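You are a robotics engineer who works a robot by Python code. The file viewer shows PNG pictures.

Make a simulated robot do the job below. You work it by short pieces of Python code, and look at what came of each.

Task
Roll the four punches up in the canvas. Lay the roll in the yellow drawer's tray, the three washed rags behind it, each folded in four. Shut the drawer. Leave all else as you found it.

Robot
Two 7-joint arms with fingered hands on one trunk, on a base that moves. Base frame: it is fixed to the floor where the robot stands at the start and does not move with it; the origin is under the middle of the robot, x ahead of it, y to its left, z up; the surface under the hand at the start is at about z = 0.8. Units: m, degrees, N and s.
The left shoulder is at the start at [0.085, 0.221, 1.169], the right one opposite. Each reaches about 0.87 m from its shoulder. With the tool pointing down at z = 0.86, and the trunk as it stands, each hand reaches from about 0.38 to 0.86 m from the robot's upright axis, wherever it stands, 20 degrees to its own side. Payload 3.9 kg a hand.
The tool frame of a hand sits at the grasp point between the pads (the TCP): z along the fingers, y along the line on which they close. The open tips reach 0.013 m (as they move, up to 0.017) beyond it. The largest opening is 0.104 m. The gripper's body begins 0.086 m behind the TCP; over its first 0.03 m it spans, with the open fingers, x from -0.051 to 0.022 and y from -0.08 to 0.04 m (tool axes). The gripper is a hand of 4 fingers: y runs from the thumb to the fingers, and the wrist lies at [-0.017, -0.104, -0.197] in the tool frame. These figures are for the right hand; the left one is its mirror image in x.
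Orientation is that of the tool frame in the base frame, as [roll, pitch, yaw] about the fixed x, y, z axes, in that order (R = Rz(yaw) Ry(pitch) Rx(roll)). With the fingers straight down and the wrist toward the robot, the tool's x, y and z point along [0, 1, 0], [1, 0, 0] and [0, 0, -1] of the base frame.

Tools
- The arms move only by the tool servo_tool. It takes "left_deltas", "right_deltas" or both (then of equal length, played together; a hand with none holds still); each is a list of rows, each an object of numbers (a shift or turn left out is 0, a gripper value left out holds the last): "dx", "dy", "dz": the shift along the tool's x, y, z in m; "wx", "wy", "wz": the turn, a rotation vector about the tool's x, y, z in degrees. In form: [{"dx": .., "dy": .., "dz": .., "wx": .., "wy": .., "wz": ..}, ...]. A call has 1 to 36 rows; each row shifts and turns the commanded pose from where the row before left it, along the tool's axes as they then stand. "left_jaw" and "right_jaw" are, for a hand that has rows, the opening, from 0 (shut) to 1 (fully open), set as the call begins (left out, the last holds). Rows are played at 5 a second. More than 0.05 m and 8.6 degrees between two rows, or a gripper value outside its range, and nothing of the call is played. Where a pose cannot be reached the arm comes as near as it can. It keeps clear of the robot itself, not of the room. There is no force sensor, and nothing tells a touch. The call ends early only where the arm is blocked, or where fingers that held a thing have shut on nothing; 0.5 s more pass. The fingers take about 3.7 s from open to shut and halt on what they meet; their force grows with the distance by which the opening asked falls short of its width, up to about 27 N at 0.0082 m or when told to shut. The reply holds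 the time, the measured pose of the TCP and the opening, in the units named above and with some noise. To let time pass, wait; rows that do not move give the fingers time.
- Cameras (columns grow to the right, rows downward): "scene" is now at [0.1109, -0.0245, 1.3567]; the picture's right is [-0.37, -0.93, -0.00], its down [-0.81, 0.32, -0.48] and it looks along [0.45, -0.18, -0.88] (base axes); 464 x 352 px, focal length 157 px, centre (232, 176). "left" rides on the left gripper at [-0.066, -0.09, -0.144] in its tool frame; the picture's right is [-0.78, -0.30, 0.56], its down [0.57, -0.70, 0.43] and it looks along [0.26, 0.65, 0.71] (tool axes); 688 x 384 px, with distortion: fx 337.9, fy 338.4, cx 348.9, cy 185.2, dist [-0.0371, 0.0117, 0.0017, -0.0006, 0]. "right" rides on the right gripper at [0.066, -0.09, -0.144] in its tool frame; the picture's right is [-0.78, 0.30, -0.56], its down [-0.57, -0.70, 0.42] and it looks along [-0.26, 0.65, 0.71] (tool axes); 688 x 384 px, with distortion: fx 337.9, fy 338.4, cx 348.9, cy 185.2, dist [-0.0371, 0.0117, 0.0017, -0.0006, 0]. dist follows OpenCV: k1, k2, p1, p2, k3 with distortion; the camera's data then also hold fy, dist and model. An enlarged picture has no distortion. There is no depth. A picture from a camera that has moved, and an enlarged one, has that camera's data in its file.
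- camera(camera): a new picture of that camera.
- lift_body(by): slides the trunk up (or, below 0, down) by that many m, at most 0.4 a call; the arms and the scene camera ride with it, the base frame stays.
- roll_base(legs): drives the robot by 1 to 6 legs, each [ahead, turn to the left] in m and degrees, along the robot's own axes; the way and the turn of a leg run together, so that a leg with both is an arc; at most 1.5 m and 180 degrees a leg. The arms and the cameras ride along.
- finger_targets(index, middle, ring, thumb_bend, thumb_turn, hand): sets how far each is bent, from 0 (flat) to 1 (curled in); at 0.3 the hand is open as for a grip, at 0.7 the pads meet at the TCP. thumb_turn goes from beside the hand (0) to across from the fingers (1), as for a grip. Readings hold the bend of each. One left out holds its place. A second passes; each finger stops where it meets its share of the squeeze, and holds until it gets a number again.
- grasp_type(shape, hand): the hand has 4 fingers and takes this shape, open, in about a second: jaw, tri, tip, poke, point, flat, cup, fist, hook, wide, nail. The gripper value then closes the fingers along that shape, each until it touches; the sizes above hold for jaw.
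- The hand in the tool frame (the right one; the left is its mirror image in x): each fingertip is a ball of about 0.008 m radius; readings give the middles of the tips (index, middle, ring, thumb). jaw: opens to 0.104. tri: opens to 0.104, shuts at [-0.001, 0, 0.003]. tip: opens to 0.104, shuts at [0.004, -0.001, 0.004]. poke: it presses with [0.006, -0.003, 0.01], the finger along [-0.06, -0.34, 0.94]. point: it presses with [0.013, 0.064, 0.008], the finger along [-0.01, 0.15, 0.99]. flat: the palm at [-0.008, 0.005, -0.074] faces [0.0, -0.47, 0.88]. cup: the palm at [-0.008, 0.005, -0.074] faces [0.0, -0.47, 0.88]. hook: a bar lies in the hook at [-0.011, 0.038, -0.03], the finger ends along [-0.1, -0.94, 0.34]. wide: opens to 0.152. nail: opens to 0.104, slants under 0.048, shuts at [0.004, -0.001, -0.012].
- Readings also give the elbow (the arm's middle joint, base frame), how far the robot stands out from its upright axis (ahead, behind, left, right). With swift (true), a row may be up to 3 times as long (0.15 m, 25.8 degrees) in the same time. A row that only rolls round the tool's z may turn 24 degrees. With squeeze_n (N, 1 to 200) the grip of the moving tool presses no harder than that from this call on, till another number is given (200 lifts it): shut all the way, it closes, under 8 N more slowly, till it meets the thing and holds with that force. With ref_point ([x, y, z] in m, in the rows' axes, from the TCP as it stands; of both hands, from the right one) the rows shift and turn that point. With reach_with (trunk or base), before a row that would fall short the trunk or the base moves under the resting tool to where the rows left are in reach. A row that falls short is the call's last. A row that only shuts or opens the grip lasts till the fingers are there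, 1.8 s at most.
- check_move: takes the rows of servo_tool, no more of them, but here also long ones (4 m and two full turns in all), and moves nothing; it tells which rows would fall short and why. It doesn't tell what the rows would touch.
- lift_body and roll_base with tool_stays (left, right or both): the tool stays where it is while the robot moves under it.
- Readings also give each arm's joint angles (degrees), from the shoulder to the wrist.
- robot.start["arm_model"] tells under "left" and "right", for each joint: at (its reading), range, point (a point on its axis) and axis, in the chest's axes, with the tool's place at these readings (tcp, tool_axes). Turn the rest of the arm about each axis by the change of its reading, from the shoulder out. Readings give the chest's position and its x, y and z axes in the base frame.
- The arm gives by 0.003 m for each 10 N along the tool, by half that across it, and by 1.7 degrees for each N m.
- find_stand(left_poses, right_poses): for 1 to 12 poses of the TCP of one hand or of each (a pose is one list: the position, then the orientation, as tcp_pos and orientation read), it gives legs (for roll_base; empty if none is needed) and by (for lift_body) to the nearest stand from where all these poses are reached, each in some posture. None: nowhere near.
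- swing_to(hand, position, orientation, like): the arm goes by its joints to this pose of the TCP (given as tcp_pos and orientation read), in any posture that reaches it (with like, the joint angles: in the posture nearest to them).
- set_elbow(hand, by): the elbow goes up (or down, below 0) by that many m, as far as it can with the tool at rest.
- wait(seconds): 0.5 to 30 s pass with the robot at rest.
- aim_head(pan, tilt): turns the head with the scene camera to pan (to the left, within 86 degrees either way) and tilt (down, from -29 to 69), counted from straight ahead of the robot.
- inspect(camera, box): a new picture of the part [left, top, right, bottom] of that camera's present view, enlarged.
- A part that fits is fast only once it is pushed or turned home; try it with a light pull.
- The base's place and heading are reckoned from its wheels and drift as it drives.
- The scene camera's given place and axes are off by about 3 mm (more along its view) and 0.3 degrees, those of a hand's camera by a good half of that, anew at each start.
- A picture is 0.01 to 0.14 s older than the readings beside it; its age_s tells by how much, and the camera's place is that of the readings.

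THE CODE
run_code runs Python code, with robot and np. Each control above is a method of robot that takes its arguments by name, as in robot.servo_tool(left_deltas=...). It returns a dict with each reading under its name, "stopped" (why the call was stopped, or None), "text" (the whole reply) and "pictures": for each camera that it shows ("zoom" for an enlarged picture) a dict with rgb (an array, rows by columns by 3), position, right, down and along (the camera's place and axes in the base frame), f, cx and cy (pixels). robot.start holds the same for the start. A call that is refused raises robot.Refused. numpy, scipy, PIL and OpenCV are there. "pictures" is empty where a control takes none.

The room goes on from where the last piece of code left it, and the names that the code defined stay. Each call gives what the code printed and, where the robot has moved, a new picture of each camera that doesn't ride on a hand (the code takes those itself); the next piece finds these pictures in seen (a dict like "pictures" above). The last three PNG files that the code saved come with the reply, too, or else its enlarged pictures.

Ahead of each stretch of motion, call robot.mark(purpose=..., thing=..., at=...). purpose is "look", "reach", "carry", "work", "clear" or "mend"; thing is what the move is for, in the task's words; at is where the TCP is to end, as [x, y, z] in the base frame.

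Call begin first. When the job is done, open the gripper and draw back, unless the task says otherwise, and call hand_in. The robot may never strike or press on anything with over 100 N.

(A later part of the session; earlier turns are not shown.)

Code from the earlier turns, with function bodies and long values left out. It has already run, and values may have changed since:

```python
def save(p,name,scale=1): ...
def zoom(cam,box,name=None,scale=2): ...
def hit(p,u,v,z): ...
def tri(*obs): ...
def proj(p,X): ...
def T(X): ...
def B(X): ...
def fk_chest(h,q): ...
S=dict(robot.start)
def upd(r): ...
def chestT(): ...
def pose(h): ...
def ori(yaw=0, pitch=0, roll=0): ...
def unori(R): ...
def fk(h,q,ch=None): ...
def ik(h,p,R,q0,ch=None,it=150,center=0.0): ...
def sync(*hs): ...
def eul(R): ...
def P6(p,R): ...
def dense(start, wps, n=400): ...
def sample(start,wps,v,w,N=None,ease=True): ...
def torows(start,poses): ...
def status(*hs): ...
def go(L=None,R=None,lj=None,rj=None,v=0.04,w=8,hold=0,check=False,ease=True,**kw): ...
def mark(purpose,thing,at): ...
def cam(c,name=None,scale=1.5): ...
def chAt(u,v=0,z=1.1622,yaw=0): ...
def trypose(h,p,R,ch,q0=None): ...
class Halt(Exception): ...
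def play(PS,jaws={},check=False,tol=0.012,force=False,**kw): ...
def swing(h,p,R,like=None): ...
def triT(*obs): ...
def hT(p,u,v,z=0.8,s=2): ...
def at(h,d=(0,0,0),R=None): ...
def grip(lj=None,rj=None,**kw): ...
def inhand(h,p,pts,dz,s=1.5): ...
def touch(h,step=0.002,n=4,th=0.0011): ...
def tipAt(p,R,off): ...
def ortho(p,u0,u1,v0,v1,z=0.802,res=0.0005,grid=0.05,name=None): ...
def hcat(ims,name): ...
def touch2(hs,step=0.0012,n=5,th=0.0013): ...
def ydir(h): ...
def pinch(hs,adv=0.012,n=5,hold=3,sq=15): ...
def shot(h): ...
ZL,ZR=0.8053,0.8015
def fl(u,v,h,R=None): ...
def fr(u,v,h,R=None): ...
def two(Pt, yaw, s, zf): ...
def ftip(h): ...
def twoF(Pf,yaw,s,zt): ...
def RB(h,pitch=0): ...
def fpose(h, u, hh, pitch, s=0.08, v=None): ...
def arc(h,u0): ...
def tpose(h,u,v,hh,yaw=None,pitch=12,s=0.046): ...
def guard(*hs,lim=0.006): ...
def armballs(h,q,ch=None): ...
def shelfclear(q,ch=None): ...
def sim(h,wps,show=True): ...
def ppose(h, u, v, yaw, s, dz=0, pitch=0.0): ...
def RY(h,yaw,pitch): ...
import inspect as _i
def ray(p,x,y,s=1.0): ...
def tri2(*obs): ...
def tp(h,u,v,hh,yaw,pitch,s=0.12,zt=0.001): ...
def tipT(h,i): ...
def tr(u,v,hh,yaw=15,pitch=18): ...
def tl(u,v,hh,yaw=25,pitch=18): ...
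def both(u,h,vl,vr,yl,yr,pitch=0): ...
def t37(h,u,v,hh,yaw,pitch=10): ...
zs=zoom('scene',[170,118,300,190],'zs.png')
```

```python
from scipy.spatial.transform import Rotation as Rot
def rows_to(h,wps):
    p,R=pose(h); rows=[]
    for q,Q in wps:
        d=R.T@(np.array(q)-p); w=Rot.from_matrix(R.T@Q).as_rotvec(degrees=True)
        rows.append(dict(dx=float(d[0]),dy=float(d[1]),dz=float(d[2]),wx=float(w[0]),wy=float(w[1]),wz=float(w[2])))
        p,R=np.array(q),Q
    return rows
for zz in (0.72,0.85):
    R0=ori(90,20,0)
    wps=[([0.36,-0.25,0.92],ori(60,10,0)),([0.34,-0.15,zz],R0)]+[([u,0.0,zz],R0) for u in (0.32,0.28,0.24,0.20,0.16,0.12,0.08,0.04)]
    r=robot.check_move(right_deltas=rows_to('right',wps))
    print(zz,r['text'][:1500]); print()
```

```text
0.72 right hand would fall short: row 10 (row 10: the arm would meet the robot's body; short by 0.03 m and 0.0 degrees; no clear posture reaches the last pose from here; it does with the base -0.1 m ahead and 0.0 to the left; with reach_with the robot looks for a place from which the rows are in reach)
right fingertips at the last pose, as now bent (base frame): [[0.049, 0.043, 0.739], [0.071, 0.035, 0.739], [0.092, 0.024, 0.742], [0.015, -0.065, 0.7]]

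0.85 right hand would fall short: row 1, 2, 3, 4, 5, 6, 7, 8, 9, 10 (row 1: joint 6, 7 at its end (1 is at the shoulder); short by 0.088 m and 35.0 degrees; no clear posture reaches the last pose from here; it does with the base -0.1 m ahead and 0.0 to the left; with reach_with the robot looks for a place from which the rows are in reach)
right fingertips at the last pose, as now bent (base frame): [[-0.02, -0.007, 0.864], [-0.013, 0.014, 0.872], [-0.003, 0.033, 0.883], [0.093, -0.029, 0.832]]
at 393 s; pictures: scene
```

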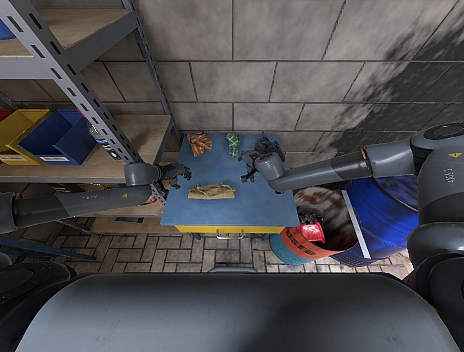

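```python
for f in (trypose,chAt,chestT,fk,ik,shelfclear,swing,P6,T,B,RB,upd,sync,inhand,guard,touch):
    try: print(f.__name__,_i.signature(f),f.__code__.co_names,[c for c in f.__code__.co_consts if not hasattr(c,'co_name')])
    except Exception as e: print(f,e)
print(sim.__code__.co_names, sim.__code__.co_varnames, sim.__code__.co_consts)
print(chestT())
for j in robot.start['arm_model']['right']['joints'] if 'joints' in robot.start['arm_model']['right'] else robot.start['arm_model']['right'].items(): print(j)
zh=zoom('scene',[205,222,255,246],'zh.png')
```

```text
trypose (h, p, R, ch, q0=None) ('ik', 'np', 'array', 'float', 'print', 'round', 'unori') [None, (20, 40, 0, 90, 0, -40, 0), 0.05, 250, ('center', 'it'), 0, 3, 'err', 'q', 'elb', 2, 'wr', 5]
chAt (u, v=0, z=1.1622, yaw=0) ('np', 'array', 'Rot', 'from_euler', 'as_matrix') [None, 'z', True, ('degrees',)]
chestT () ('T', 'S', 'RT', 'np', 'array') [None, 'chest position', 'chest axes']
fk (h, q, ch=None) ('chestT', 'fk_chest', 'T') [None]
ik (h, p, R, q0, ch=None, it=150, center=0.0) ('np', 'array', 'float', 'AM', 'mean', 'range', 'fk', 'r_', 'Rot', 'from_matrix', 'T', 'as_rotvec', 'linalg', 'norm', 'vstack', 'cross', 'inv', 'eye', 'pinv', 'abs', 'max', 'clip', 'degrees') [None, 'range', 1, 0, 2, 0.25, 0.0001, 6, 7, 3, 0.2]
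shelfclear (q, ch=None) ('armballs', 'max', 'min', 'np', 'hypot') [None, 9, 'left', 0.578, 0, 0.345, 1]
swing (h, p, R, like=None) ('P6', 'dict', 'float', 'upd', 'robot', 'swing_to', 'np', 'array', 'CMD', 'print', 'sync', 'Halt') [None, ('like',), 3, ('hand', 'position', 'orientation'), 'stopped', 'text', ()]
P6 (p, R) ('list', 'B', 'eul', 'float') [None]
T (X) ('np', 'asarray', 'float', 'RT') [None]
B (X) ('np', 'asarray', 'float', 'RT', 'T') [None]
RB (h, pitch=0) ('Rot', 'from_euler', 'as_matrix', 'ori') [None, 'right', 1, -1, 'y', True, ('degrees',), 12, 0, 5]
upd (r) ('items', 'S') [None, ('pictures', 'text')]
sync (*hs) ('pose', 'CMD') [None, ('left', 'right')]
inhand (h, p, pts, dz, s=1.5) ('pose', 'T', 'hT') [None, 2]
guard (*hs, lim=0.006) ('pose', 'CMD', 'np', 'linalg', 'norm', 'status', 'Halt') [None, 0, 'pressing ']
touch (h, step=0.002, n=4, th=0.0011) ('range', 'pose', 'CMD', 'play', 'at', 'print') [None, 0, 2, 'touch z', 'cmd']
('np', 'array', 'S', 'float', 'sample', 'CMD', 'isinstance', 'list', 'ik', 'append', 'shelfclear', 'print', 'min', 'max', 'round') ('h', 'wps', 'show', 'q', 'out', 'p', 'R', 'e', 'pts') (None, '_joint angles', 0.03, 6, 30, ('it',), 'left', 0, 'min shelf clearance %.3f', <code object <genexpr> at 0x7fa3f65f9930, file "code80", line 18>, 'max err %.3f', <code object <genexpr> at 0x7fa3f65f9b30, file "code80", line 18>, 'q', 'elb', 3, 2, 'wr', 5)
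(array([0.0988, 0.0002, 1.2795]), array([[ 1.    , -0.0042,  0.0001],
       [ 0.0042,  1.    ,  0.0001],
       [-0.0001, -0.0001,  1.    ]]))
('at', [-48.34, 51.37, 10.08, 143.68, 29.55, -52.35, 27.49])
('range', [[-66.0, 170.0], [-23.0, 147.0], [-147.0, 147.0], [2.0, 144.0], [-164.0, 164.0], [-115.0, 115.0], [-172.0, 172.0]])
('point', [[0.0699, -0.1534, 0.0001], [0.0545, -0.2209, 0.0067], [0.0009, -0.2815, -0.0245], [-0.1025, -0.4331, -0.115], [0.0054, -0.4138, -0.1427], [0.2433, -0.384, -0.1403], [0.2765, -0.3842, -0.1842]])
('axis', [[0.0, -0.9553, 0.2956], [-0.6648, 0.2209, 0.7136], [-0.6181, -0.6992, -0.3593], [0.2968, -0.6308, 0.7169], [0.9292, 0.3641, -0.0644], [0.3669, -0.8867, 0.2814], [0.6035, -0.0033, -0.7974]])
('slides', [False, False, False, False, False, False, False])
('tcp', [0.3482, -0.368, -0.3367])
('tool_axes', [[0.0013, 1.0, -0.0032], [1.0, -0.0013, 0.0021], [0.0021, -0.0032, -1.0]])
at 393 s; pictures: zh.png
```

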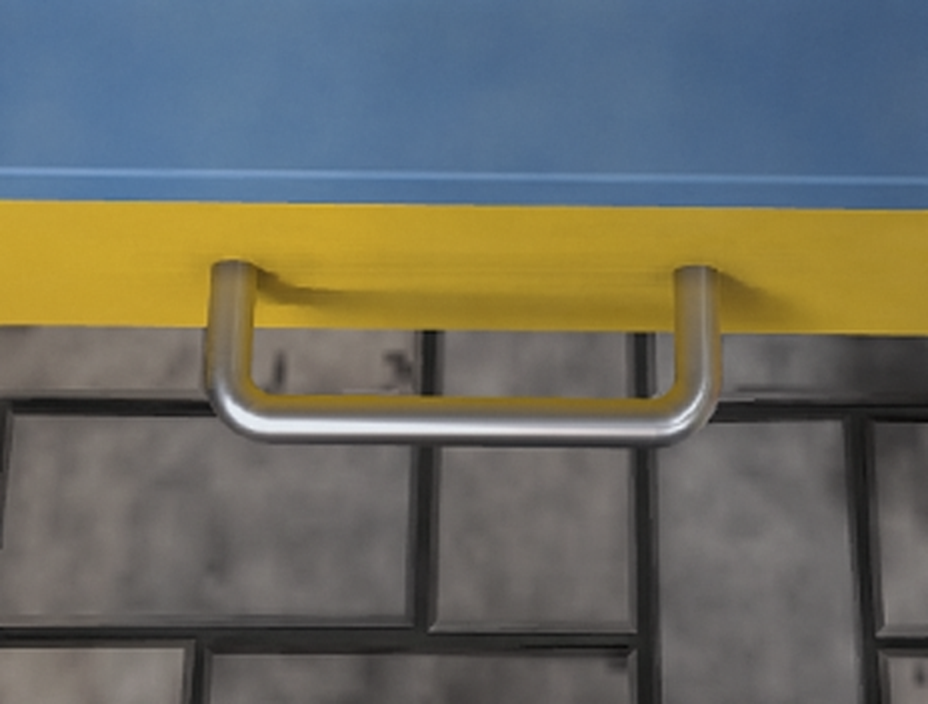

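```python
print(np.round(hT(zh,465,420,z=0.72,s=2),4),np.round(hT(zh,233,268,z=0.72,s=2),4),np.round(hT(zh,696,273,z=0.72,s=2),4))
def track(h,wps,ch,q0=None,n=8,show=True):
    q=np.array(S[h+'_joint angles'] if q0 is None else q0,float)
    f=fk(h,q,ch); p0,R0=f[0],f[1]
    for p,R in wps:
        p=np.array(p,float); w=Rot.from_matrix(R0.T@R).as_rotvec(); em=0; cl=9
        for k in range(1,n+1):
            o=ik(h,p0+(p-p0)*k/n,R0@Rot.from_rotvec(w*k/n).as_matrix(),q,ch,it=40)
            q=o[0]; em=max(em,o[1])
            if h=='left': cl=min(cl,shelfclear(q,ch))
        pts=fk(h,q,ch)
        if show: print(h[0],np.round(p,2),'err %.3f'%em,'q',np.round(q),'elb',np.round(o[2][3],2),'wr',np.round(o[2][5],2),'' if h=='right' else 'clr %.3f'%cl)
        p0,R0=p,R
    return q
for ub,cz in [(-0.2,1.16),(-0.2,1.06),(-0.25,1.10)]:
    ch=chAt(ub,0,cz); print('stand',ub,cz)
    for pit in (45,60):
        R=ori(0,pit,0)
        track('right',[([0.34,-0.02,0.76],R),([0.392,0.015,0.68],R),([0.24,0.015,0.68],R),([0.09,0.015,0.68],R)],ch)
    track('left',[([0.59,0.10,0.815],ori(0,0,0)),([0.40,0.05,0.88],ori(0,0,0)),([0.20,0.01,0.70],ori(0,0,0))],ch)
```

```text
[0.4047 0.0108 0.72  ] [0.4419 0.0711 0.72  ] [ 0.4412 -0.0482  0.72  ]
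stand -0.2 1.16
Traceback (most recent call last):
  File "code141", line 19, in <module>
    track('right',[([0.34,-0.02,0.76],R),([0.392,0.015,0.68],R),([0.24,0.015,0.68],R),([0.09,0.015,0.68],R)],ch)
    ~~~~~^^^^^^^^^^^^^^^^^^^^^^^^^^^^^^^^^^^^^^^^^^^^^^^^^^^^^^^^^^^^^^^^^^^^^^^^^^^^^^^^^^^^^^^^^^^^^^^^^^^^^^^
  File "code141", line 9, in track
    q=o[0]; em=max(em,o[1])
               ~~~^^^^^^^^^
TypeError: '>' not supported between instances of 'tuple' and 'int'
at 393 s; pictures: none, as the robot has not moved
```

```python
o=ik('right',[0.6,0,0.9],ori(0,0,0),S['right_joint angles'],None,it=40); print(o)
print(fk('right',o[0]))
```

```text
(array([  78.4842,    4.2131, -145.    ,   17.3188,   17.2892,  110.2031,   -0.4408]), (np.float64(0.0712329613223247), np.float64(15.462565352137133)), array([[ 0.1694, -0.1529,  1.2796],
       [ 0.1898, -0.2175,  1.2953],
       [ 0.2725, -0.2035,  1.2734],
       [ 0.457 , -0.1618,  1.1953],
       [ 0.5636, -0.1424,  1.1632],
       [ 0.7608, -0.0351,  1.0789],
       [ 0.7164, -0.0134,  1.0548]]))
(array([0.6019, 0.0521, 0.9486]), array([[-0.0959, -0.9507, -0.2948],
       [-0.822 , -0.0914,  0.562 ],
       [-0.5613,  0.2963, -0.7728]]), array([[ 0.1694, -0.1529,  1.2796],
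       [ 0.1898, -0.2175,  1.2953],
       [ 0.2725, -0.2035,  1.2734],
       [ 0.457 , -0.1618,  1.1953],
       [ 0.5636, -0.1424,  1.1632],
       [ 0.7608, -0.0351,  1.0789],
       [ 0.7164, -0.0134,  1.0548]]), array([[ 0.004 , -0.9552,  0.2957],
       [-0.1983, -0.2905, -0.9361],
       [ 0.9541,  0.161 , -0.2523],
       [-0.0697,  0.9393,  0.3359],
       [ 0.8243,  0.2438, -0.511 ],
       [ 0.1004,  0.8252,  0.5558],
       [-0.8076,  0.3938, -0.4389]]))
at 393 s; pictures: none, as the robot has not moved
```

```python
def track(h,wps,ch,q0=None,show=True,center=0.0):
    q=np.array(S[h+'_joint angles'] if q0 is None else q0,float)
    f=fk(h,q,ch); p0,R0=f[0],f[1]
    for p,R in wps:
        p=np.array(p,float); w=Rot.from_matrix(R0.T@R).as_rotvec(); em=0; cl=9
        n=max(2,int(np.ceil(max(np.linalg.norm(p-p0)/0.02,np.degrees(np.linalg.norm(w))/4))))
        for k in range(1,n+1):
            o=ik(h,p0+(p-p0)*k/n,R0@Rot.from_rotvec(w*k/n).as_matrix(),q,ch,it=30,center=center)
            q=o[0]; em=max(em,o[1][0])
            if h=='left': cl=min(cl,shelfclear(q,ch))
        if show: print(h[0],np.round(p,2),'err %.3f'%em,'q',np.round(q),'elb',np.round(o[2][3],2),'wr',np.round(o[2][5],2),'' if h=='right' else 'clr %.3f'%cl)
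        p0,R0=p,R
    return q
print(S['right_joint angles'],S['left_joint angles'])
for ub,cz in [(-0.2,1.16),(-0.2,1.06),(-0.25,1.10)]:
    ch=chAt(ub,0,cz); print('stand',ub,cz)
    for pit in (45,60):
        R=ori(0,pit,0)
        track('right',[([0.34,-0.02,0.76],R),([0.405,0.015,0.68],R),([0.25,0.015,0.68],R),([0.10,0.015,0.68],R)],ch,center=0.01)
    track('left',[([0.59,0.10,0.815],ori(0,0,0)),([0.40,0.05,0.88],ori(0,0,0)),([0.20,0.01,0.70],ori(0,0,0))],ch,center=0.01)
```

```text
[75.7, 56.5, -110.3, 112.6, 6.9, -44.1, 100.0] [39.5, 84.3, -79.3, 121.9, 21.6, -23.2, 54.0]
stand -0.2 1.16
r [ 0.34 -0.02  0.76] err 0.000 q [  81.   35. -106.   69.  -59.   59.   20.] elb [ 0.17 -0.29  1.15] wr [ 0.35 -0.06  0.98] 
r [0.4  0.02 0.68] err 0.000 q [ 68.   6. -97.  16. -61.  70.   0.] elb [ 0.14 -0.17  1.04] wr [ 0.42 -0.02  0.9 ] 
r [0.25 0.02 0.68] err 0.000 q [ 66.  31. -96.  75. -81.  56.  35.] elb [ 0.15 -0.29  1.07] wr [ 0.26 -0.02  0.9 ] 
r [0.1  0.02 0.68] err 0.000 q [  63.   36. -100.  102. -102.   52.   63.] elb [ 0.14 -0.32  1.06] wr [ 0.11 -0.02  0.9 ] 
r [ 0.34 -0.02  0.76] err 0.051 q [ 106.   27. -142.   87.  -28.   23.   11.] elb [ 0.17 -0.23  1.25] wr [ 0.3  -0.06  0.98] 
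r [0.4  0.02 0.68] err 0.000 q [  81.   17. -123.   50.  -47.   40.   13.] elb [ 0.17 -0.21  1.11] wr [ 0.36 -0.02  0.9 ] 
r [0.25 0.02 0.68] err 0.000 q [  83.   28. -118.   86.  -88.   33.   56.] elb [ 0.18 -0.26  1.14] wr [ 0.21 -0.02  0.9 ] 
r [0.1  0.02 0.68] err 0.000 q [  72.   30. -109.  109. -125.   49.   90.] elb [ 0.16 -0.28  1.09] wr [ 0.06 -0.02  0.9 ] 
l [0.59 0.1  0.82] err 0.180 q [  83.    7.  -72.   16.   90. -113. -141.] elb [0.17 0.15 1.13] wr [0.51 0.1  1.07] clr 0.043
l [0.4  0.05 0.88] err 0.162 q [  84.   -0.  -60.   16.   92. -113. -131.] elb [0.16 0.12 1.13] wr [0.49 0.02 1.07] clr 0.203
l [0.2  0.01 0.7 ] err 0.023 q [  61.  -12.  -70.   21.   94. -113. -123.] elb [0.1  0.1  1.02] wr [ 0.36 -0.06  0.84] clr 0.278
stand -0.2 1.06
r [ 0.34 -0.02  0.76] err 0.000 q [  92.   43. -106.   78.  -54.   65.   24.] elb [ 0.16 -0.31  1.11] wr [ 0.35 -0.06  0.98] 
r [0.4  0.02 0.68] err 0.000 q [ 79.  22. -98.  44. -59.  71.  13.] elb [ 0.17 -0.23  1.02] wr [ 0.42 -0.02  0.9 ] 
r [0.25 0.02 0.68] err 0.000 q [ 77.  40. -95.  89. -76.  61.  41.] elb [ 0.16 -0.32  1.04] wr [ 0.26 -0.02  0.9 ] 
r [0.1  0.02 0.68] err 0.000 q [ 74.  43. -97. 115. -93.  56.  68.] elb [ 0.15 -0.33  1.03] wr [ 0.11 -0.02  0.9 ] 
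r [ 0.34 -0.02  0.76] err 0.000 q [  77.   50.  -84.  113.   84.  -65. -119.] elb [ 0.14 -0.36  1.06] wr [ 0.3  -0.06  0.98] 
r [0.4  0.02 0.68] err 0.000 q [  71.   32.  -84.   86.   80.  -63. -129.] elb [ 0.16 -0.29  1.  ] wr [ 0.36 -0.02  0.9 ] 
r [0.25 0.02 0.68] err 0.000 q [  64.   44.  -88.  120.   62.  -65. -104.] elb [ 0.13 -0.35  0.99] wr [ 0.21 -0.02  0.9 ] 
r [0.1  0.02 0.68] err 0.000 q [ 57.  43. -98. 140.  41. -73. -83.] elb [ 0.11 -0.36  0.95] wr [ 0.06 -0.02  0.9 ] 
l [0.59 0.1  0.82] err 0.142 q [  90.    6.  -70.   11.   90. -113. -144.] elb [0.17 0.13 1.07] wr [0.52 0.09 1.05] clr 0.038
l [0.4  0.05 0.88] err 0.124 q [  94.    0.  -53.   11.   92. -113. -130.] elb [0.16 0.1  1.08] wr [0.5  0.02 1.06] clr 0.205
l [0.2  0.01 0.7 ] err 0.076 q [  75.   12.  -87.   61.  128. -110. -105.] elb [0.17 0.19 0.99] wr [ 0.37 -0.06  0.83] clr 0.275
stand -0.25 1.1
r [ 0.34 -0.02  0.76] err 0.000 q [  85.   34. -102.   60.  -56.   69.   16.] elb [ 0.12 -0.28  1.1 ] wr [ 0.35 -0.06  0.98] 
r [0.4  0.02 0.68] err 0.049 q [  81.    3. -145.   15.    3.   73.   -7.] elb [ 0.11 -0.16  1.03] wr [ 0.41 -0.02  0.92] 
r [0.25 0.02 0.68] err 0.000 q [  86.   30. -116.   74.  -52.   50.   24.] elb [ 0.13 -0.26  1.1 ] wr [ 0.26 -0.02  0.9 ] 
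r [0.1  0.02 0.68] err 0.000 q [  82.   38. -110.  103.  -81.   45.   56.] elb [ 0.12 -0.3   1.09] wr [ 0.11 -0.02  0.9 ] 
r [ 0.34 -0.02  0.76] err 0.021 q [ 103.   34. -129.   78.  -42.   39.   17.] elb [ 0.12 -0.26  1.19] wr [ 0.3  -0.06  0.98] 
r [0.4  0.02 0.68] err 0.000 q [  80.   18. -110.   40.  -55.   53.   10.] elb [ 0.12 -0.21  1.05] wr [ 0.36 -0.02  0.9 ] 
r [0.25 0.02 0.68] err 0.000 q [  81.   35. -105.   85.  -85.   45.   46.] elb [ 0.12 -0.29  1.09] wr [ 0.21 -0.02  0.9 ] 
r [0.1  0.02 0.68] err 0.000 q [  77.   38. -103.  111. -112.   51.   79.] elb [ 0.11 -0.31  1.07] wr [ 0.06 -0.02  0.9 ] 
l [0.59 0.1  0.82] err 0.199 q [  87.   13.  -71.   24.   91. -113. -138.] elb [0.13 0.17 1.1 ] wr [0.47 0.1  1.07] clr 0.073
l [0.4  0.05 0.88] err 0.181 q [  88.    7.  -60.   24.   92. -113. -129.] elb [0.12 0.14 1.1 ] wr [0.45 0.03 1.08] clr 0.212
l [0.2  0.01 0.7 ] err 0.029 q [  68.   -7.  -65.   24.   94. -113. -121.] elb [0.08 0.11 0.99] wr [ 0.36 -0.05  0.84] clr 0.278
at 393 s; pictures: none, as the robot has not moved
```

```python
import types, builtins
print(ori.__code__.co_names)
R0=np.array([[0,1,0],[1,0,0],[0,0,-1.]])
used=set()
def names(co):
    s=set(co.co_names)
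    for c_ in co.co_consts:
        if hasattr(c_,'co_names'): s|=names(c_)
    return s
G=globals()
for k_,v_ in list(G.items()):
    if isinstance(v_,types.FunctionType) and v_.__code__.co_filename.startswith('code'):
        used|={n_ for n_ in names(v_.__code__) if n_ in G and not isinstance(G[n_],(types.FunctionType,types.ModuleType,type))}
print(sorted(used))
print(ori(0,0,0), unori(pose('right')[1]), unori(pose('left')[1]))
status()
```

```text
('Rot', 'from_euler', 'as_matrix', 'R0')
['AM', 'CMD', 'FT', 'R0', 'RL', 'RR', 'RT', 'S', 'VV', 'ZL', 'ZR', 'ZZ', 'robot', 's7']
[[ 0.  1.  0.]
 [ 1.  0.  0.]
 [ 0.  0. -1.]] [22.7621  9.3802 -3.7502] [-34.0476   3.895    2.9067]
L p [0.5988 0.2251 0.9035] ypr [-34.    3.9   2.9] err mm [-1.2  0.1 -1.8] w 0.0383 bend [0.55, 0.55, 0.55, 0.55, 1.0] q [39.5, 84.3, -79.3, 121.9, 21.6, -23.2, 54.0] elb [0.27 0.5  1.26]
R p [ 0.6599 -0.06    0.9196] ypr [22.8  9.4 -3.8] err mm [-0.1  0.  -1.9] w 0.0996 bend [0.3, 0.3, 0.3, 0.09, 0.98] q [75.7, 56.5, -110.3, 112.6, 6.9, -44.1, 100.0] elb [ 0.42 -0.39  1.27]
at 393 s; pictures: none, as the robot has not moved
```

```python
for ub,cz in [(-0.2,1.16),(-0.2,1.06),(-0.15,1.16)]:
    ch=chAt(ub,0,cz); print('stand',ub,cz)
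    for pit in (45,60):
        R=ori(0,pit,0)
        track('right',[([0.34,-0.02,0.76],R),([0.405,0.015,0.68],R),([0.25,0.015,0.68],R),([0.10,0.015,0.68],R)],ch,center=0.01)
    track('left',[([0.59,0.10,0.815],ori(0,0,0)),([0.40,0.05,0.88],ori(0,0,0)),([0.20,0.01,0.70],ori(0,0,0))],ch,center=0.01)
```

```text
stand -0.2 1.16
r [ 0.34 -0.02  0.76] err 0.000 q [ 25.  32. -78.  90. -56. -70. 113.] elb [ 0.01 -0.34  0.93] wr [ 0.13 -0.04  0.83] 
r [0.4  0.02 0.68] err 0.000 q [ 28.  13. -72.  55. -67. -57. 126.] elb [ 0.02 -0.25  0.91] wr [ 0.19 -0.    0.75] 
r [0.25 0.02 0.68] err 0.000 q [  7.  19. -72.  77. -80. -67. 118.] elb [-0.08 -0.29  0.88] wr [ 0.04 -0.    0.75] 
r [0.1  0.02 0.68] err 0.000 q [ -9.  23. -78.  85. -93. -76. 119.] elb [-0.17 -0.31  0.89] wr [-0.11 -0.    0.75] 
r [ 0.34 -0.02  0.76] err 0.000 q [ 21.  27. -75.  78. -78. -72. 125.] elb [-0.01 -0.32  0.91] wr [ 0.12 -0.04  0.77] 
r [0.4  0.02 0.68] err 0.000 q [ 29.   5. -74.  35. -85. -67. 145.] elb [ 0.02 -0.21  0.91] wr [ 0.18 -0.    0.69] 
r [0.25 0.02 0.68] err 0.000 q [ 10.  15. -76.  62. -92. -78. 133.] elb [-0.07 -0.27  0.88] wr [ 0.03 -0.    0.69] 
r [0.1  0.02 0.68] err 0.000 q [  -5.   18.  -81.   70. -103.  -88.  129.] elb [-0.15 -0.29  0.88] wr [-0.12 -0.    0.69] 
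l [0.59 0.1  0.82] err 0.000 q [ 67.  20. -67.  43.  46. -48.  47.] elb [0.16 0.24 1.07] wr [0.49 0.12 1.01] clr 0.178
l [0.4  0.05 0.88] err 0.000 q [ 51.  42. -62. 108.  29. -80.  73.] elb [0.11 0.36 1.04] wr [0.3  0.07 1.08] clr 0.192
l [0.2  0.01 0.7 ] err 0.000 q [ 19.  33. -76. 113. -11. -80.  86.] elb [-0.02  0.35  0.92] wr [0.1  0.03 0.9 ] clr 0.335
stand -0.2 1.06
r [ 0.34 -0.02  0.76] err 0.000 q [ 32.  38. -77. 108. -45. -77. 101.] elb [ 0.03 -0.37  0.86] wr [ 0.13 -0.04  0.83] 
r [0.4  0.02 0.68] err 0.000 q [ 28.  22. -69.  79. -56. -62. 107.] elb [ 0.03 -0.29  0.82] wr [ 0.19 -0.    0.75] 
r [0.25 0.02 0.68] err 0.000 q [  5.  24. -69.  99. -73. -68. 100.] elb [-0.09 -0.32  0.79] wr [ 0.04 -0.    0.75] 
r [0.1  0.02 0.68] err 0.000 q [-13.  28. -78. 106. -92. -75. 102.] elb [-0.19 -0.33  0.8 ] wr [-0.11 -0.    0.75] 
r [ 0.34 -0.02  0.76] err 0.000 q [ 23.  34. -72.  98. -70. -73. 110.] elb [-0.   -0.35  0.83] wr [ 0.12 -0.04  0.77] 
r [0.4  0.02 0.68] err 0.000 q [ 26.  18. -68.  67. -78. -65. 124.] elb [ 0.02 -0.27  0.81] wr [ 0.18 -0.    0.69] 
r [0.25 0.02 0.68] err 0.000 q [  7.  23. -71.  88. -90. -73. 115.] elb [-0.08 -0.31  0.79] wr [ 0.03 -0.    0.69] 
r [0.1  0.02 0.68] err 0.000 q [  -8.   27.  -80.   95. -104.  -83.  114.] elb [-0.17 -0.33  0.79] wr [-0.12 -0.    0.69] 
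l [0.59 0.1  0.82] err 0.000 q [ 73.  29. -66.  56.  51. -59.  48.] elb [0.17 0.27 1.01] wr [0.49 0.12 1.01] clr 0.178
l [0.4  0.05 0.88] err 0.000 q [ 66.  49. -62. 113.  45. -84.  75.] elb [0.13 0.37 1.02] wr [0.3  0.07 1.08] clr 0.192
l [0.2  0.01 0.7 ] err 0.000 q [ 39.  42. -83. 130.   5. -92.  95.] elb [0.06 0.37 0.89] wr [0.1  0.03 0.9 ] clr 0.335
stand -0.15 1.16
r [ 0.34 -0.02  0.76] err 0.000 q [ 21.  34. -80.  96. -60. -74. 111.] elb [ 0.03 -0.35  0.92] wr [ 0.13 -0.04  0.83] 
r [0.4  0.02 0.68] err 0.000 q [ 21.  16. -72.  64. -70. -62. 122.] elb [ 0.04 -0.27  0.9 ] wr [ 0.19 -0.    0.75] 
r [0.25 0.02 0.68] err 0.000 q [  1.  21. -74.  81. -84. -70. 118.] elb [-0.06 -0.3   0.88] wr [ 0.04 -0.    0.75] 
r [0.1  0.02 0.68] err 0.000 q [-13.  24. -81.  85. -97. -80. 120.] elb [-0.15 -0.31  0.89] wr [-0.11 -0.    0.75] 
r [ 0.34 -0.02  0.76] err 0.000 q [ 16.  29. -77.  84. -81. -76. 123.] elb [ 0.01 -0.33  0.91] wr [ 0.12 -0.04  0.77] 
r [0.4  0.02 0.68] err 0.000 q [ 22.  10. -73.  47. -87. -71. 139.] elb [ 0.04 -0.24  0.89] wr [ 0.18 -0.    0.69] 
r [0.25 0.02 0.68] err 0.000 q [  5.  17. -77.  66. -96. -81. 131.] elb [-0.05 -0.28  0.88] wr [ 0.03 -0.    0.69] 
r [0.1  0.02 0.68] err 0.000 q [  -9.   18.  -83.   70. -106.  -92.  130.] elb [-0.13 -0.29  0.88] wr [-0.12 -0.    0.69] 
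l [0.59 0.1  0.82] err 0.000 q [ 60.  32. -67.  68.  38. -56.  58.] elb [0.19 0.3  1.06] wr [0.49 0.12 1.01] clr 0.172
l [0.4  0.05 0.88] err 0.000 q [ 48.  45. -63. 118.  27. -84.  78.] elb [0.14 0.38 1.04] wr [0.3  0.07 1.08] clr 0.192
l [0.2  0.01 0.7 ] err 0.000 q [ 13.  34. -79. 117. -19. -82.  87.] elb [-0.01  0.36  0.91] wr [0.1  0.03 0.9 ] clr 0.335
at 393 s; pictures: none, as the robot has not moved
```

```python
zh0=zh
mark('reach','yellow drawer',[0.41,0.02,0.68])
r=robot.roll_base(legs=[[-0.27,0]]); upd(r); print(r['stopped'],S['robot x, y, heading'])
assert r['stopped'] is None
r=robot.lift_body(by=-0.12,tool_stays='both'); upd(r); print(r['stopped'],S['chest position'],S['trunk travel left (down, up)'])
sync(); status(); print(chestT())
zh=zoom('scene',[205,150,255,190],'zh.png'); c=cam('scene','s.png',scale=2); b=cam('right','r.png')
```

```text
None [-0.1609, 0.0679, -22.5]
None [-0.1611, 0.0672, 1.1598] [-0.612, 0.328]
L p [0.3236 0.2267 0.9043] ypr [-33.6   3.8   2.9] err mm [0. 0. 0.] w 0.0383 bend [0.55, 0.55, 0.55, 0.55, 1.0] q [57.2, 98.6, -79.9, 136.3, 49.7, -29.0, 40.5] elb [-0.03  0.5   1.22]
R p [ 0.3874 -0.058   0.9206] ypr [23.1  9.4 -3.8] err mm [0. 0. 0.] w 0.0996 bend [0.3, 0.3, 0.3, 0.09, 0.98] q [91.8, 66.3, -109.1, 125.7, 26.4, -46.3, 90.5] elb [ 0.13 -0.41  1.24]
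(array([-0.1745, -0.0019,  1.1598]), array([[ 0.9999, -0.0114,  0.0002],
       [ 0.0114,  0.9999,  0.0001],
       [-0.0002, -0.0001,  1.    ]]))
at 398 s; pictures: scene, zh.png, s.png, r.png
```

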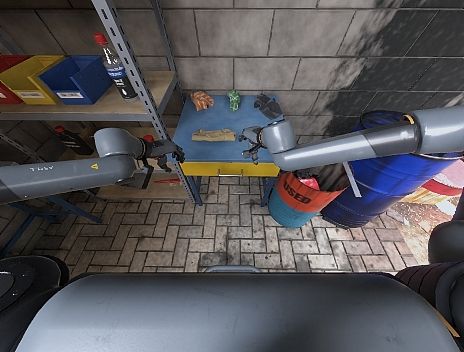

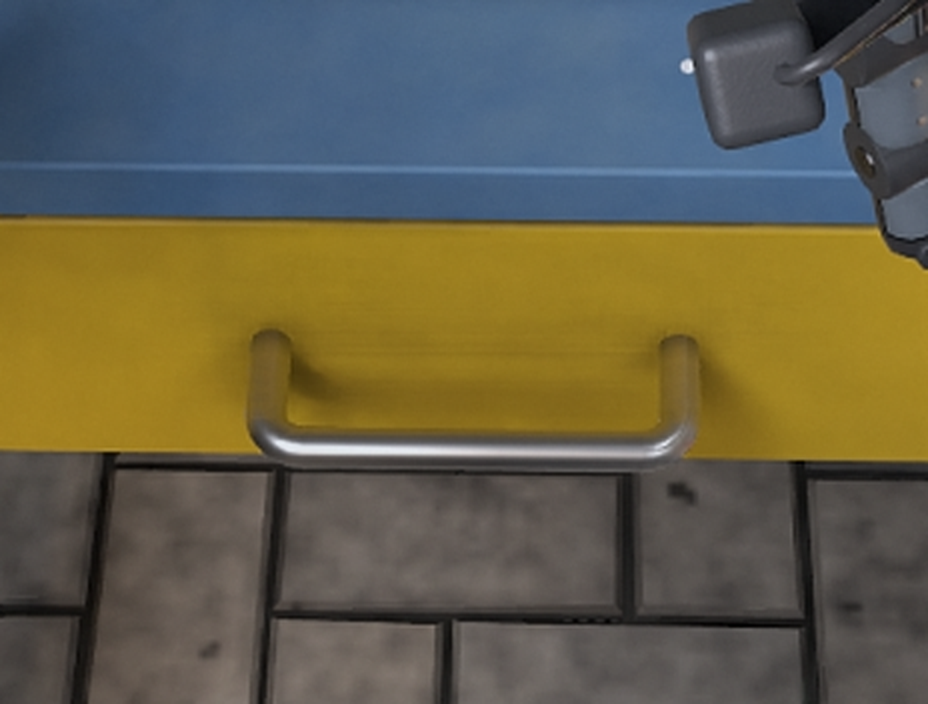

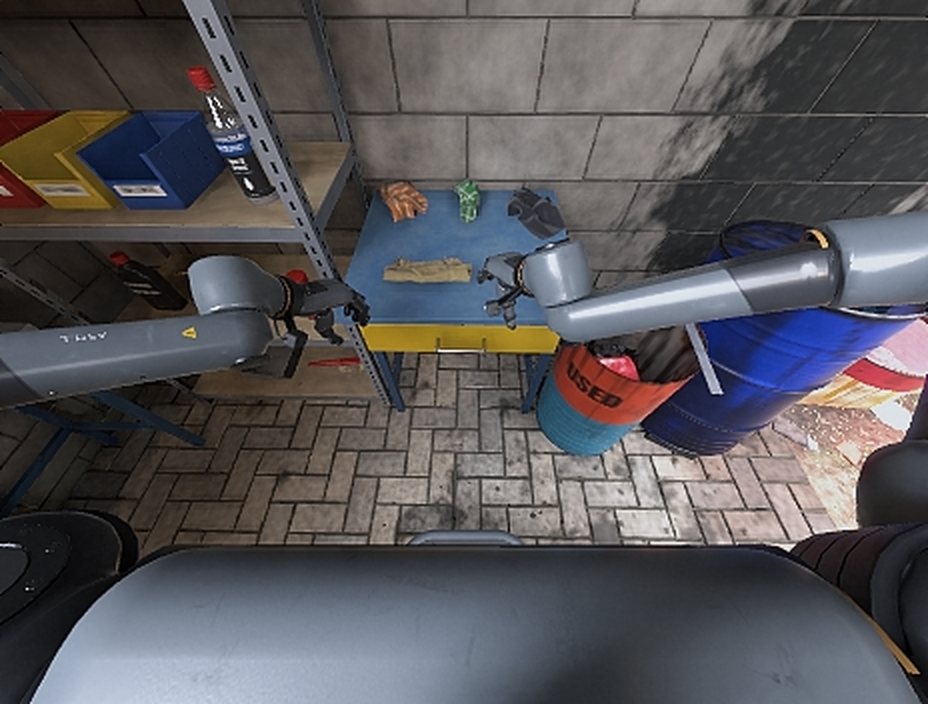

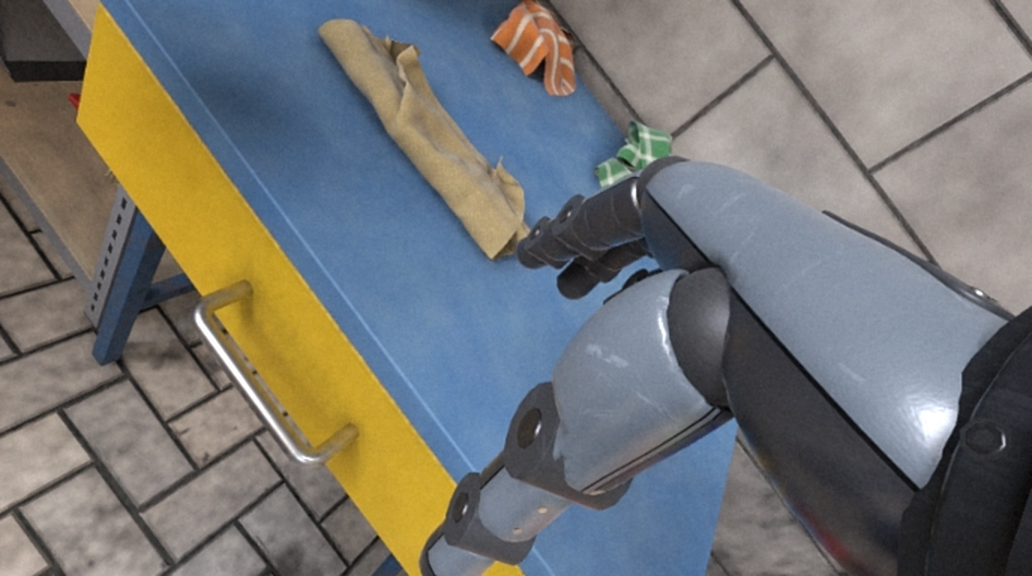

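```python
for nm,pz,pb in [('postL',(271,342),(243,291)),('postR',(680,347),(350,435)),('cornL',(273,437),(204,317)),('cornR',(672,442),(312,455))]:
    print(nm,tri2((zh,*pz,2),(b,*pb,1.5)))
for pt in [(10,166),(400,169),(830,174)]: print('edge',np.round(hT(zh,*pt,z=0.802,s=2),4))
for pt in [(135,2),(300,240),(440,440)]: print('edge r',np.round(hT(b,*pt,z=ZR,s=1.5),4))
print(np.round(hT(zh,470,448,z=0.72,s=2),4),np.round(hT(b,255,387,z=0.72,s=1.5),4))
print(tri2((zh,470,448,2),(zh0,465,420,2)))
zs=zoom('scene',[185,120,245,160],'zs.png')
```

```text
postL (array([0.4322, 0.0726, 0.7304]), np.float64(2.3))
postR (array([ 0.4458, -0.0456,  0.7096]), np.float64(2.3))
cornL (array([0.411 , 0.0722, 0.7126]), np.float64(2.3))
cornR (array([ 0.4264, -0.0423,  0.689 ]), np.float64(3.9))
edge [0.4331 0.1362 0.802 ]
edge [0.4333 0.032  0.802 ]
edge [ 0.433  -0.0827  0.802 ]
edge r [0.4464 0.2439 0.8015]
edge r [0.4403 0.0656 0.8015]
edge r [ 0.4352 -0.0744  0.8015]
[0.4003 0.0134 0.72  ] [0.4092 0.0171 0.72  ]
(array([0.407 , 0.0124, 0.7108]), np.float64(1.3))
at 398 s; pictures: zs.png
```

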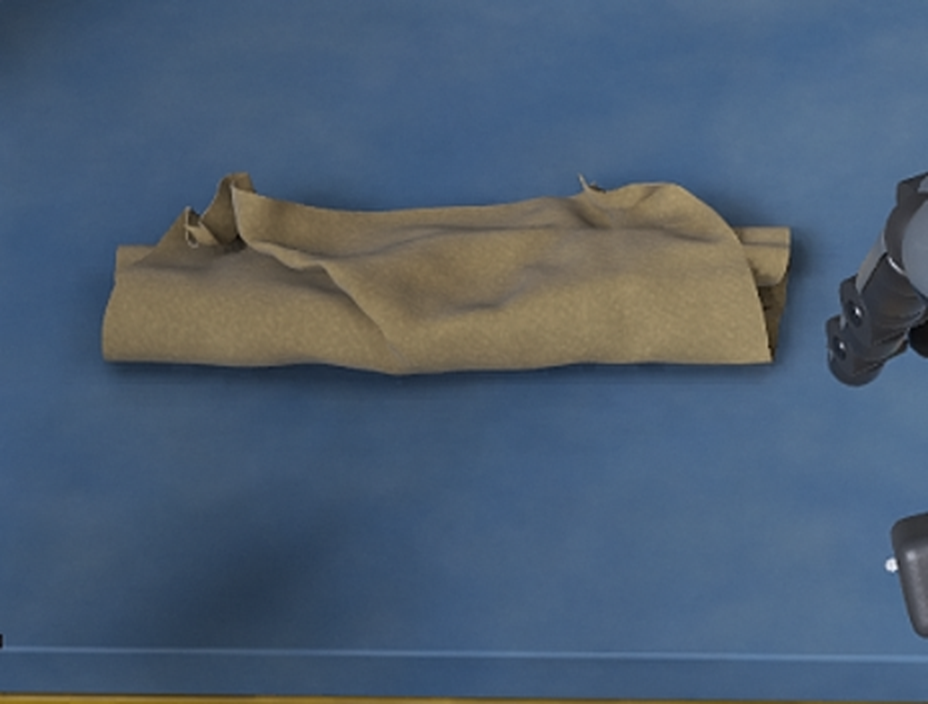

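```python
r=robot.grasp_type(shape='hook',hand='right'); upd(r)
W=[(np.array([0.33,-0.02,0.85]),ori(10,32,0)),(np.array([0.315,0.015,0.765]),ori(0,55,0))]
go(R=W,check=True)
go(R=W,v=0.035,w=6)
status(); print(S['right_fingertips'],S['right_bend'])
b1=b; b=cam('right','r.png'); zh=zoom('scene',[195,150,265,205],'zh.png'); a=cam('left','l.png')
```

```text
8 rows: ok
L p [0.3237 0.227  0.9039] ypr [-33.7   3.9   3. ] err mm [ 0.1  0.3 -0.4] w 0.0383 bend [0.55, 0.55, 0.55, 0.55, 1.0] q [57.2, 98.6, -79.9, 136.3, 49.7, -28.9, 40.5] elb [-0.03  0.5   1.22]
R p [0.315  0.0147 0.7632] ypr [ 0.2 55.4 -0.4] err mm [-0.  -0.3 -1.8] w 0.04 bend [0.59, 0.52, 0.58, 0.77, 0.13] q [52.0, 23.6, -116.4, 88.7, -38.2, -102.4, 132.3] elb [ 0.14 -0.28  0.99]
[[0.0106, 0.034, -0.0166], [-0.0109, 0.0383, -0.01], [-0.0337, 0.032, -0.0162], [0.0495, 0.0478, -0.0421]] [0.59, 0.52, 0.58, 0.77, 0.13]
at 402 s; pictures: scene, r.png, zh.png, l.png
```

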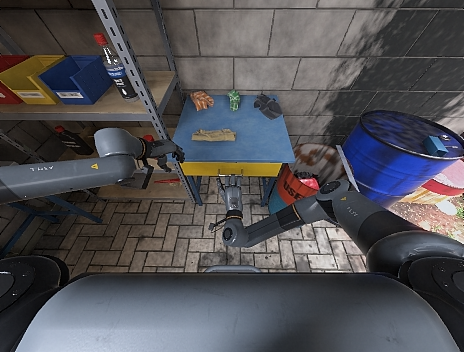

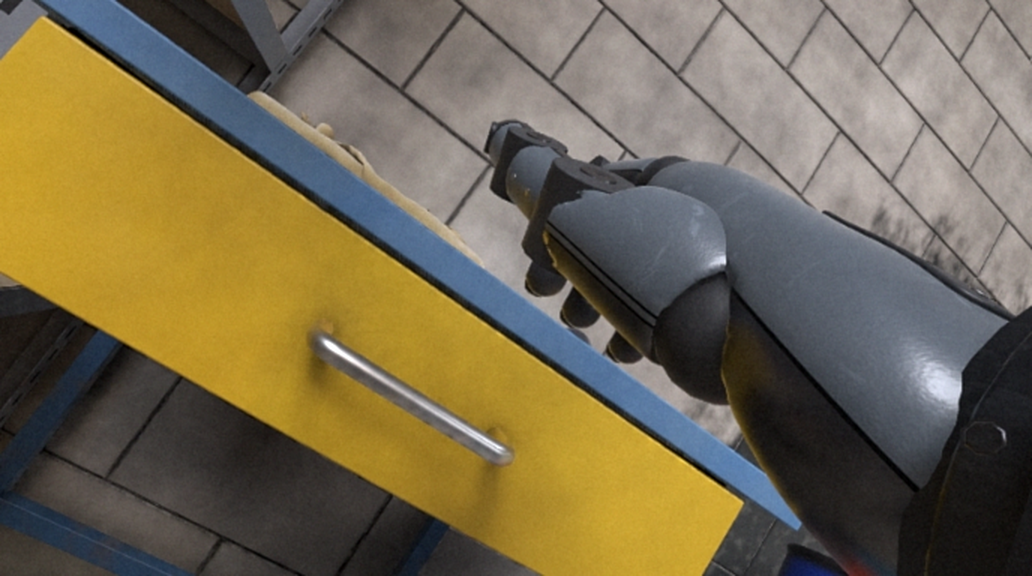

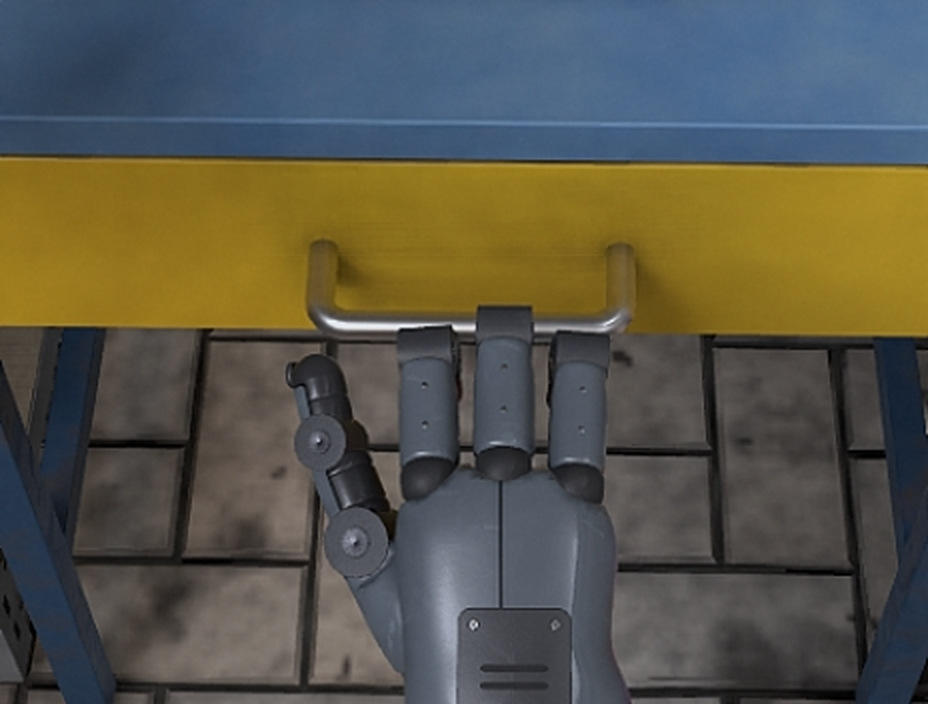

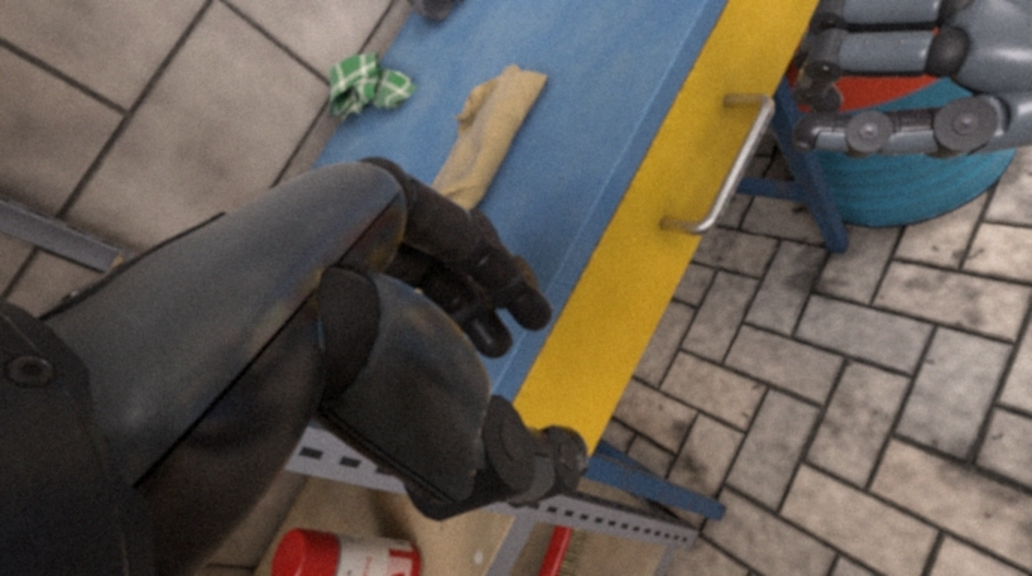

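```python
print('cornL',tri2((b,321,346,1.5),(b1,204,317,1.5)),tri2((b,321,346,1.5),(a,703,228,1.5)),tri2((b,321,346,1.5),(zh,325,318,2)))
print('cornR',tri2((b,503,455,1.5),(b1,312,455,1.5)),tri2((b,503,455,1.5),(a,768,103,1.5)),tri2((b,503,455,1.5),(zh,616,322,2)))
print('postL',tri2((b1,243,291,1.5),(a,667,224,1.5)),'postR',tri2((b1,350,435,1.5),(a,730,101,1.5)))
print('drawer TL',tri2((b,45,17,1.5),(b1,103,4,1.5)))
for i in range(4): print(np.round(tipT('right',i),4))
```

```text
cornL (array([0.41  , 0.0727, 0.7191]), np.float64(0.7)) (array([0.4075, 0.0727, 0.7202]), np.float64(0.8)) (array([0.4033, 0.0718, 0.7204]), np.float64(1.8))
cornR (array([ 0.4114, -0.0389,  0.7208]), np.float64(1.2)) (array([ 0.4033, -0.0391,  0.7232]), np.float64(2.7)) (array([ 0.4047, -0.0409,  0.7205]), np.float64(3.6))
postL (array([0.4369, 0.0761, 0.7246]), np.float64(0.7)) postR (array([ 0.436, -0.043,  0.726]), np.float64(0.9))
drawer TL (array([0.4465, 0.2699, 0.7748]), np.float64(0.4))
[0.3206 0.0255 0.8006]
[0.3285 0.0039 0.8004]
[ 0.3198 -0.0189  0.7989]
[0.3075 0.0645 0.8263]
at 402 s; pictures: none, as the robot has not moved
```

```python
for zz_ in (0.815,0.825,0.835): print(zz_,np.round(hT(zh,505,306,z=zz_,s=2),4),np.round(hT(zh,428,328,z=zz_,s=2),4))
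zl=zoom('left',[500,0,688,130],'zl.png')
Rh=ori(0,62,0)
def hookpose(u,zt):  # index tip centre at (u, zt)
    return np.array([u,0.017+0.011+0.0106,zt])-Rh@np.array([0.0106,0.034,-0.0166]),Rh
print(hookpose(0.42,0.71))
go(R=[hookpose(0.40,0.755),hookpose(0.42,0.745),hookpose(0.42,0.707),hookpose(0.12,0.707)],check=True)
sim('right',[hookpose(0.40,0.755),hookpose(0.42,0.707)])
sim('right',[hookpose(0.40,0.755),hookpose(0.42,0.707),hookpose(0.12,0.707)]);
```

```text
0.815 [ 0.3412 -0.0006  0.815 ] [0.3319 0.0249 0.815 ]
0.825 [ 0.334  -0.0006  0.825 ] [0.3248 0.0244 0.825 ]
0.835 [ 0.3268 -0.0006  0.835 ] [0.3178 0.024  0.835 ]
(array([0.4187, 0.028 , 0.6722]), array([[ 0.    ,  0.4695,  0.8829],
       [ 1.    ,  0.    ,  0.    ],
       [ 0.    ,  0.8829, -0.4695]]))
13 rows: ok
right min shelf clearance 0.000 max err 0.000 q [  43.    0. -122.   31.  -36.  -82.  154.] elb [ 0.08 -0.18  0.94] wr [0.2  0.01 0.67]
right min shelf clearance 0.000 max err 0.001 q [  19.   10. -118.   63.  -64. -113.  134.] elb [-0.01 -0.24  0.88] wr [-0.1   0.01  0.67]
at 402 s; pictures: scene, zl.png
```

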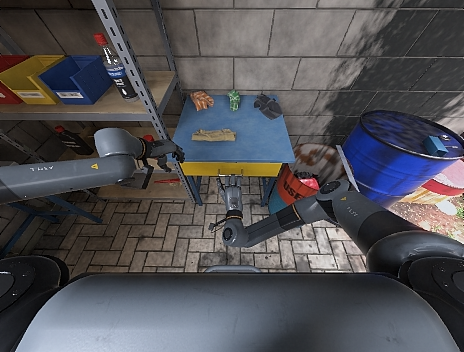

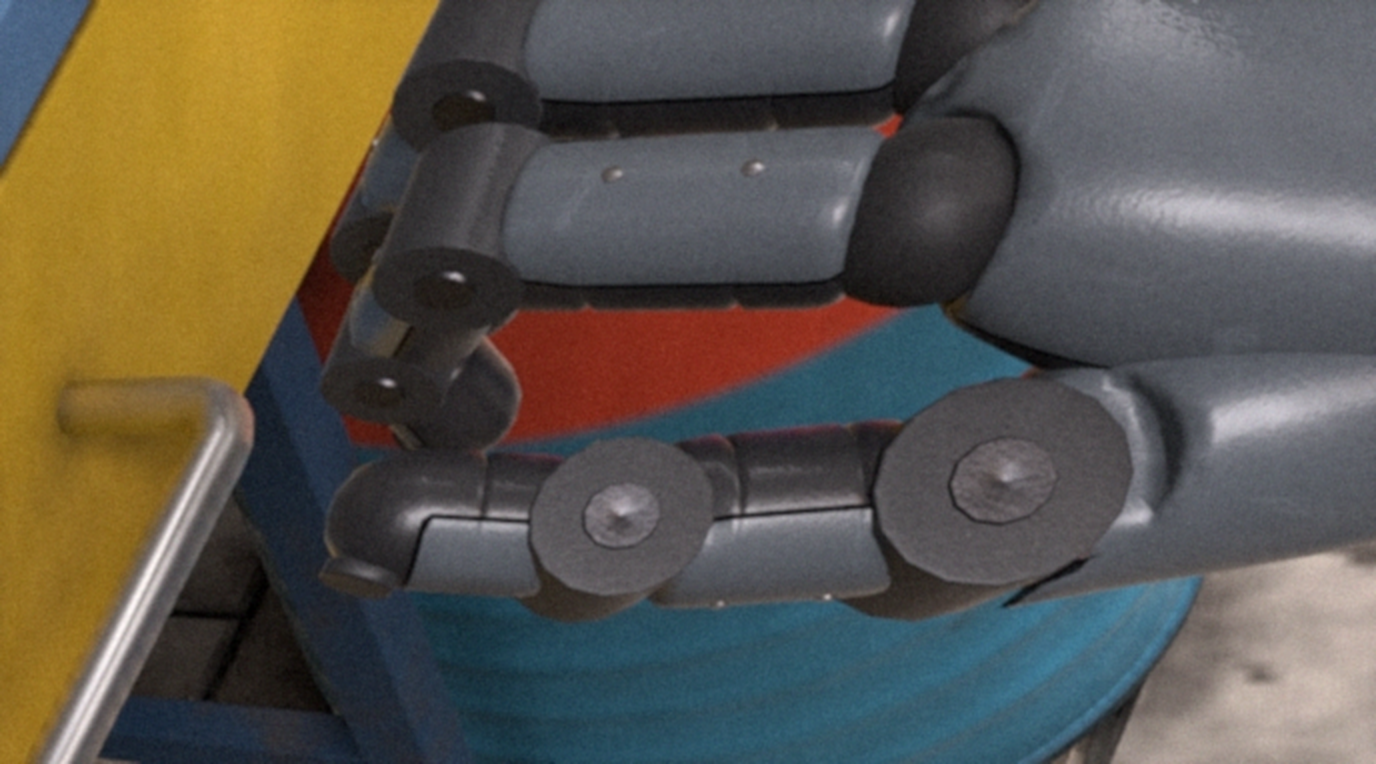

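```python
def hookpose(u,zt,v=0.047,pit=62):
    Rh=ori(0,pit,0)
    return np.array([u,v,zt])-Rh@np.array([0.0106,0.034,-0.0166]),Rh
mark('reach','yellow drawer',hookpose(0.418,0.708)[0])
go(R=[hookpose(0.395,0.765),hookpose(0.416,0.742)],v=0.02,w=4)
status(); print([np.round(tipT('right',i),4) for i in range(4)])
go(R=[hookpose(0.420,0.728),hookpose(0.420,0.718),hookpose(0.418,0.709)],v=0.006)
status(); print([np.round(tipT('right',i),4) for i in range(4)])
b=cam('right','r.png'); zl=zoom('left',[420,20,600,180],'zl.png')
```

```text
L p [0.3236 0.2269 0.9038] ypr [-33.6   3.9   2.9] err mm [ 0.1  0.1 -0.5] w 0.0383 bend [0.55, 0.55, 0.55, 0.55, 1.0] q [57.2, 98.6, -79.9, 136.3, 49.7, -28.9, 40.5] elb [-0.03  0.5   1.22]
R p [0.4149 0.0359 0.7023] ypr [ 0.3 62.  -0.2] err mm [ 0.2 -0.5 -1.9] w 0.04 bend [0.59, 0.52, 0.58, 0.77, 0.13] q [47.3, 6.8, -116.4, 46.4, -38.5, -86.6, 146.5] elb [ 0.11 -0.2   0.95]
[array([0.4162, 0.0466, 0.7401]), array([0.4241, 0.0251, 0.7408]), array([0.4157, 0.0023, 0.7382]), array([0.4001, 0.0855, 0.7642])]
L p [0.3237 0.2268 0.9039] ypr [-33.7   3.9   3. ] err mm [ 0.1  0.  -0.4] w 0.0383 bend [0.55, 0.55, 0.55, 0.55, 1.0] q [57.2, 98.6, -79.9, 136.3, 49.7, -28.9, 40.5] elb [-0.03  0.5   1.22]
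R p [0.4168 0.0354 0.6703] ypr [ 0.4 61.9 -0.4] err mm [ 0.1 -1.  -0.9] w 0.04 bend [0.59, 0.52, 0.57, 0.77, 0.13] q [42.3, -0.5, -118.9, 30.4, -38.6, -81.7, 152.3] elb [ 0.08 -0.17  0.93]
[array([0.4181, 0.0461, 0.7081]), array([0.426 , 0.0246, 0.7088]), array([0.4176, 0.0018, 0.7063]), array([0.4021, 0.0851, 0.7321])]
at 405 s; pictures: scene, r.png, zl.png
```

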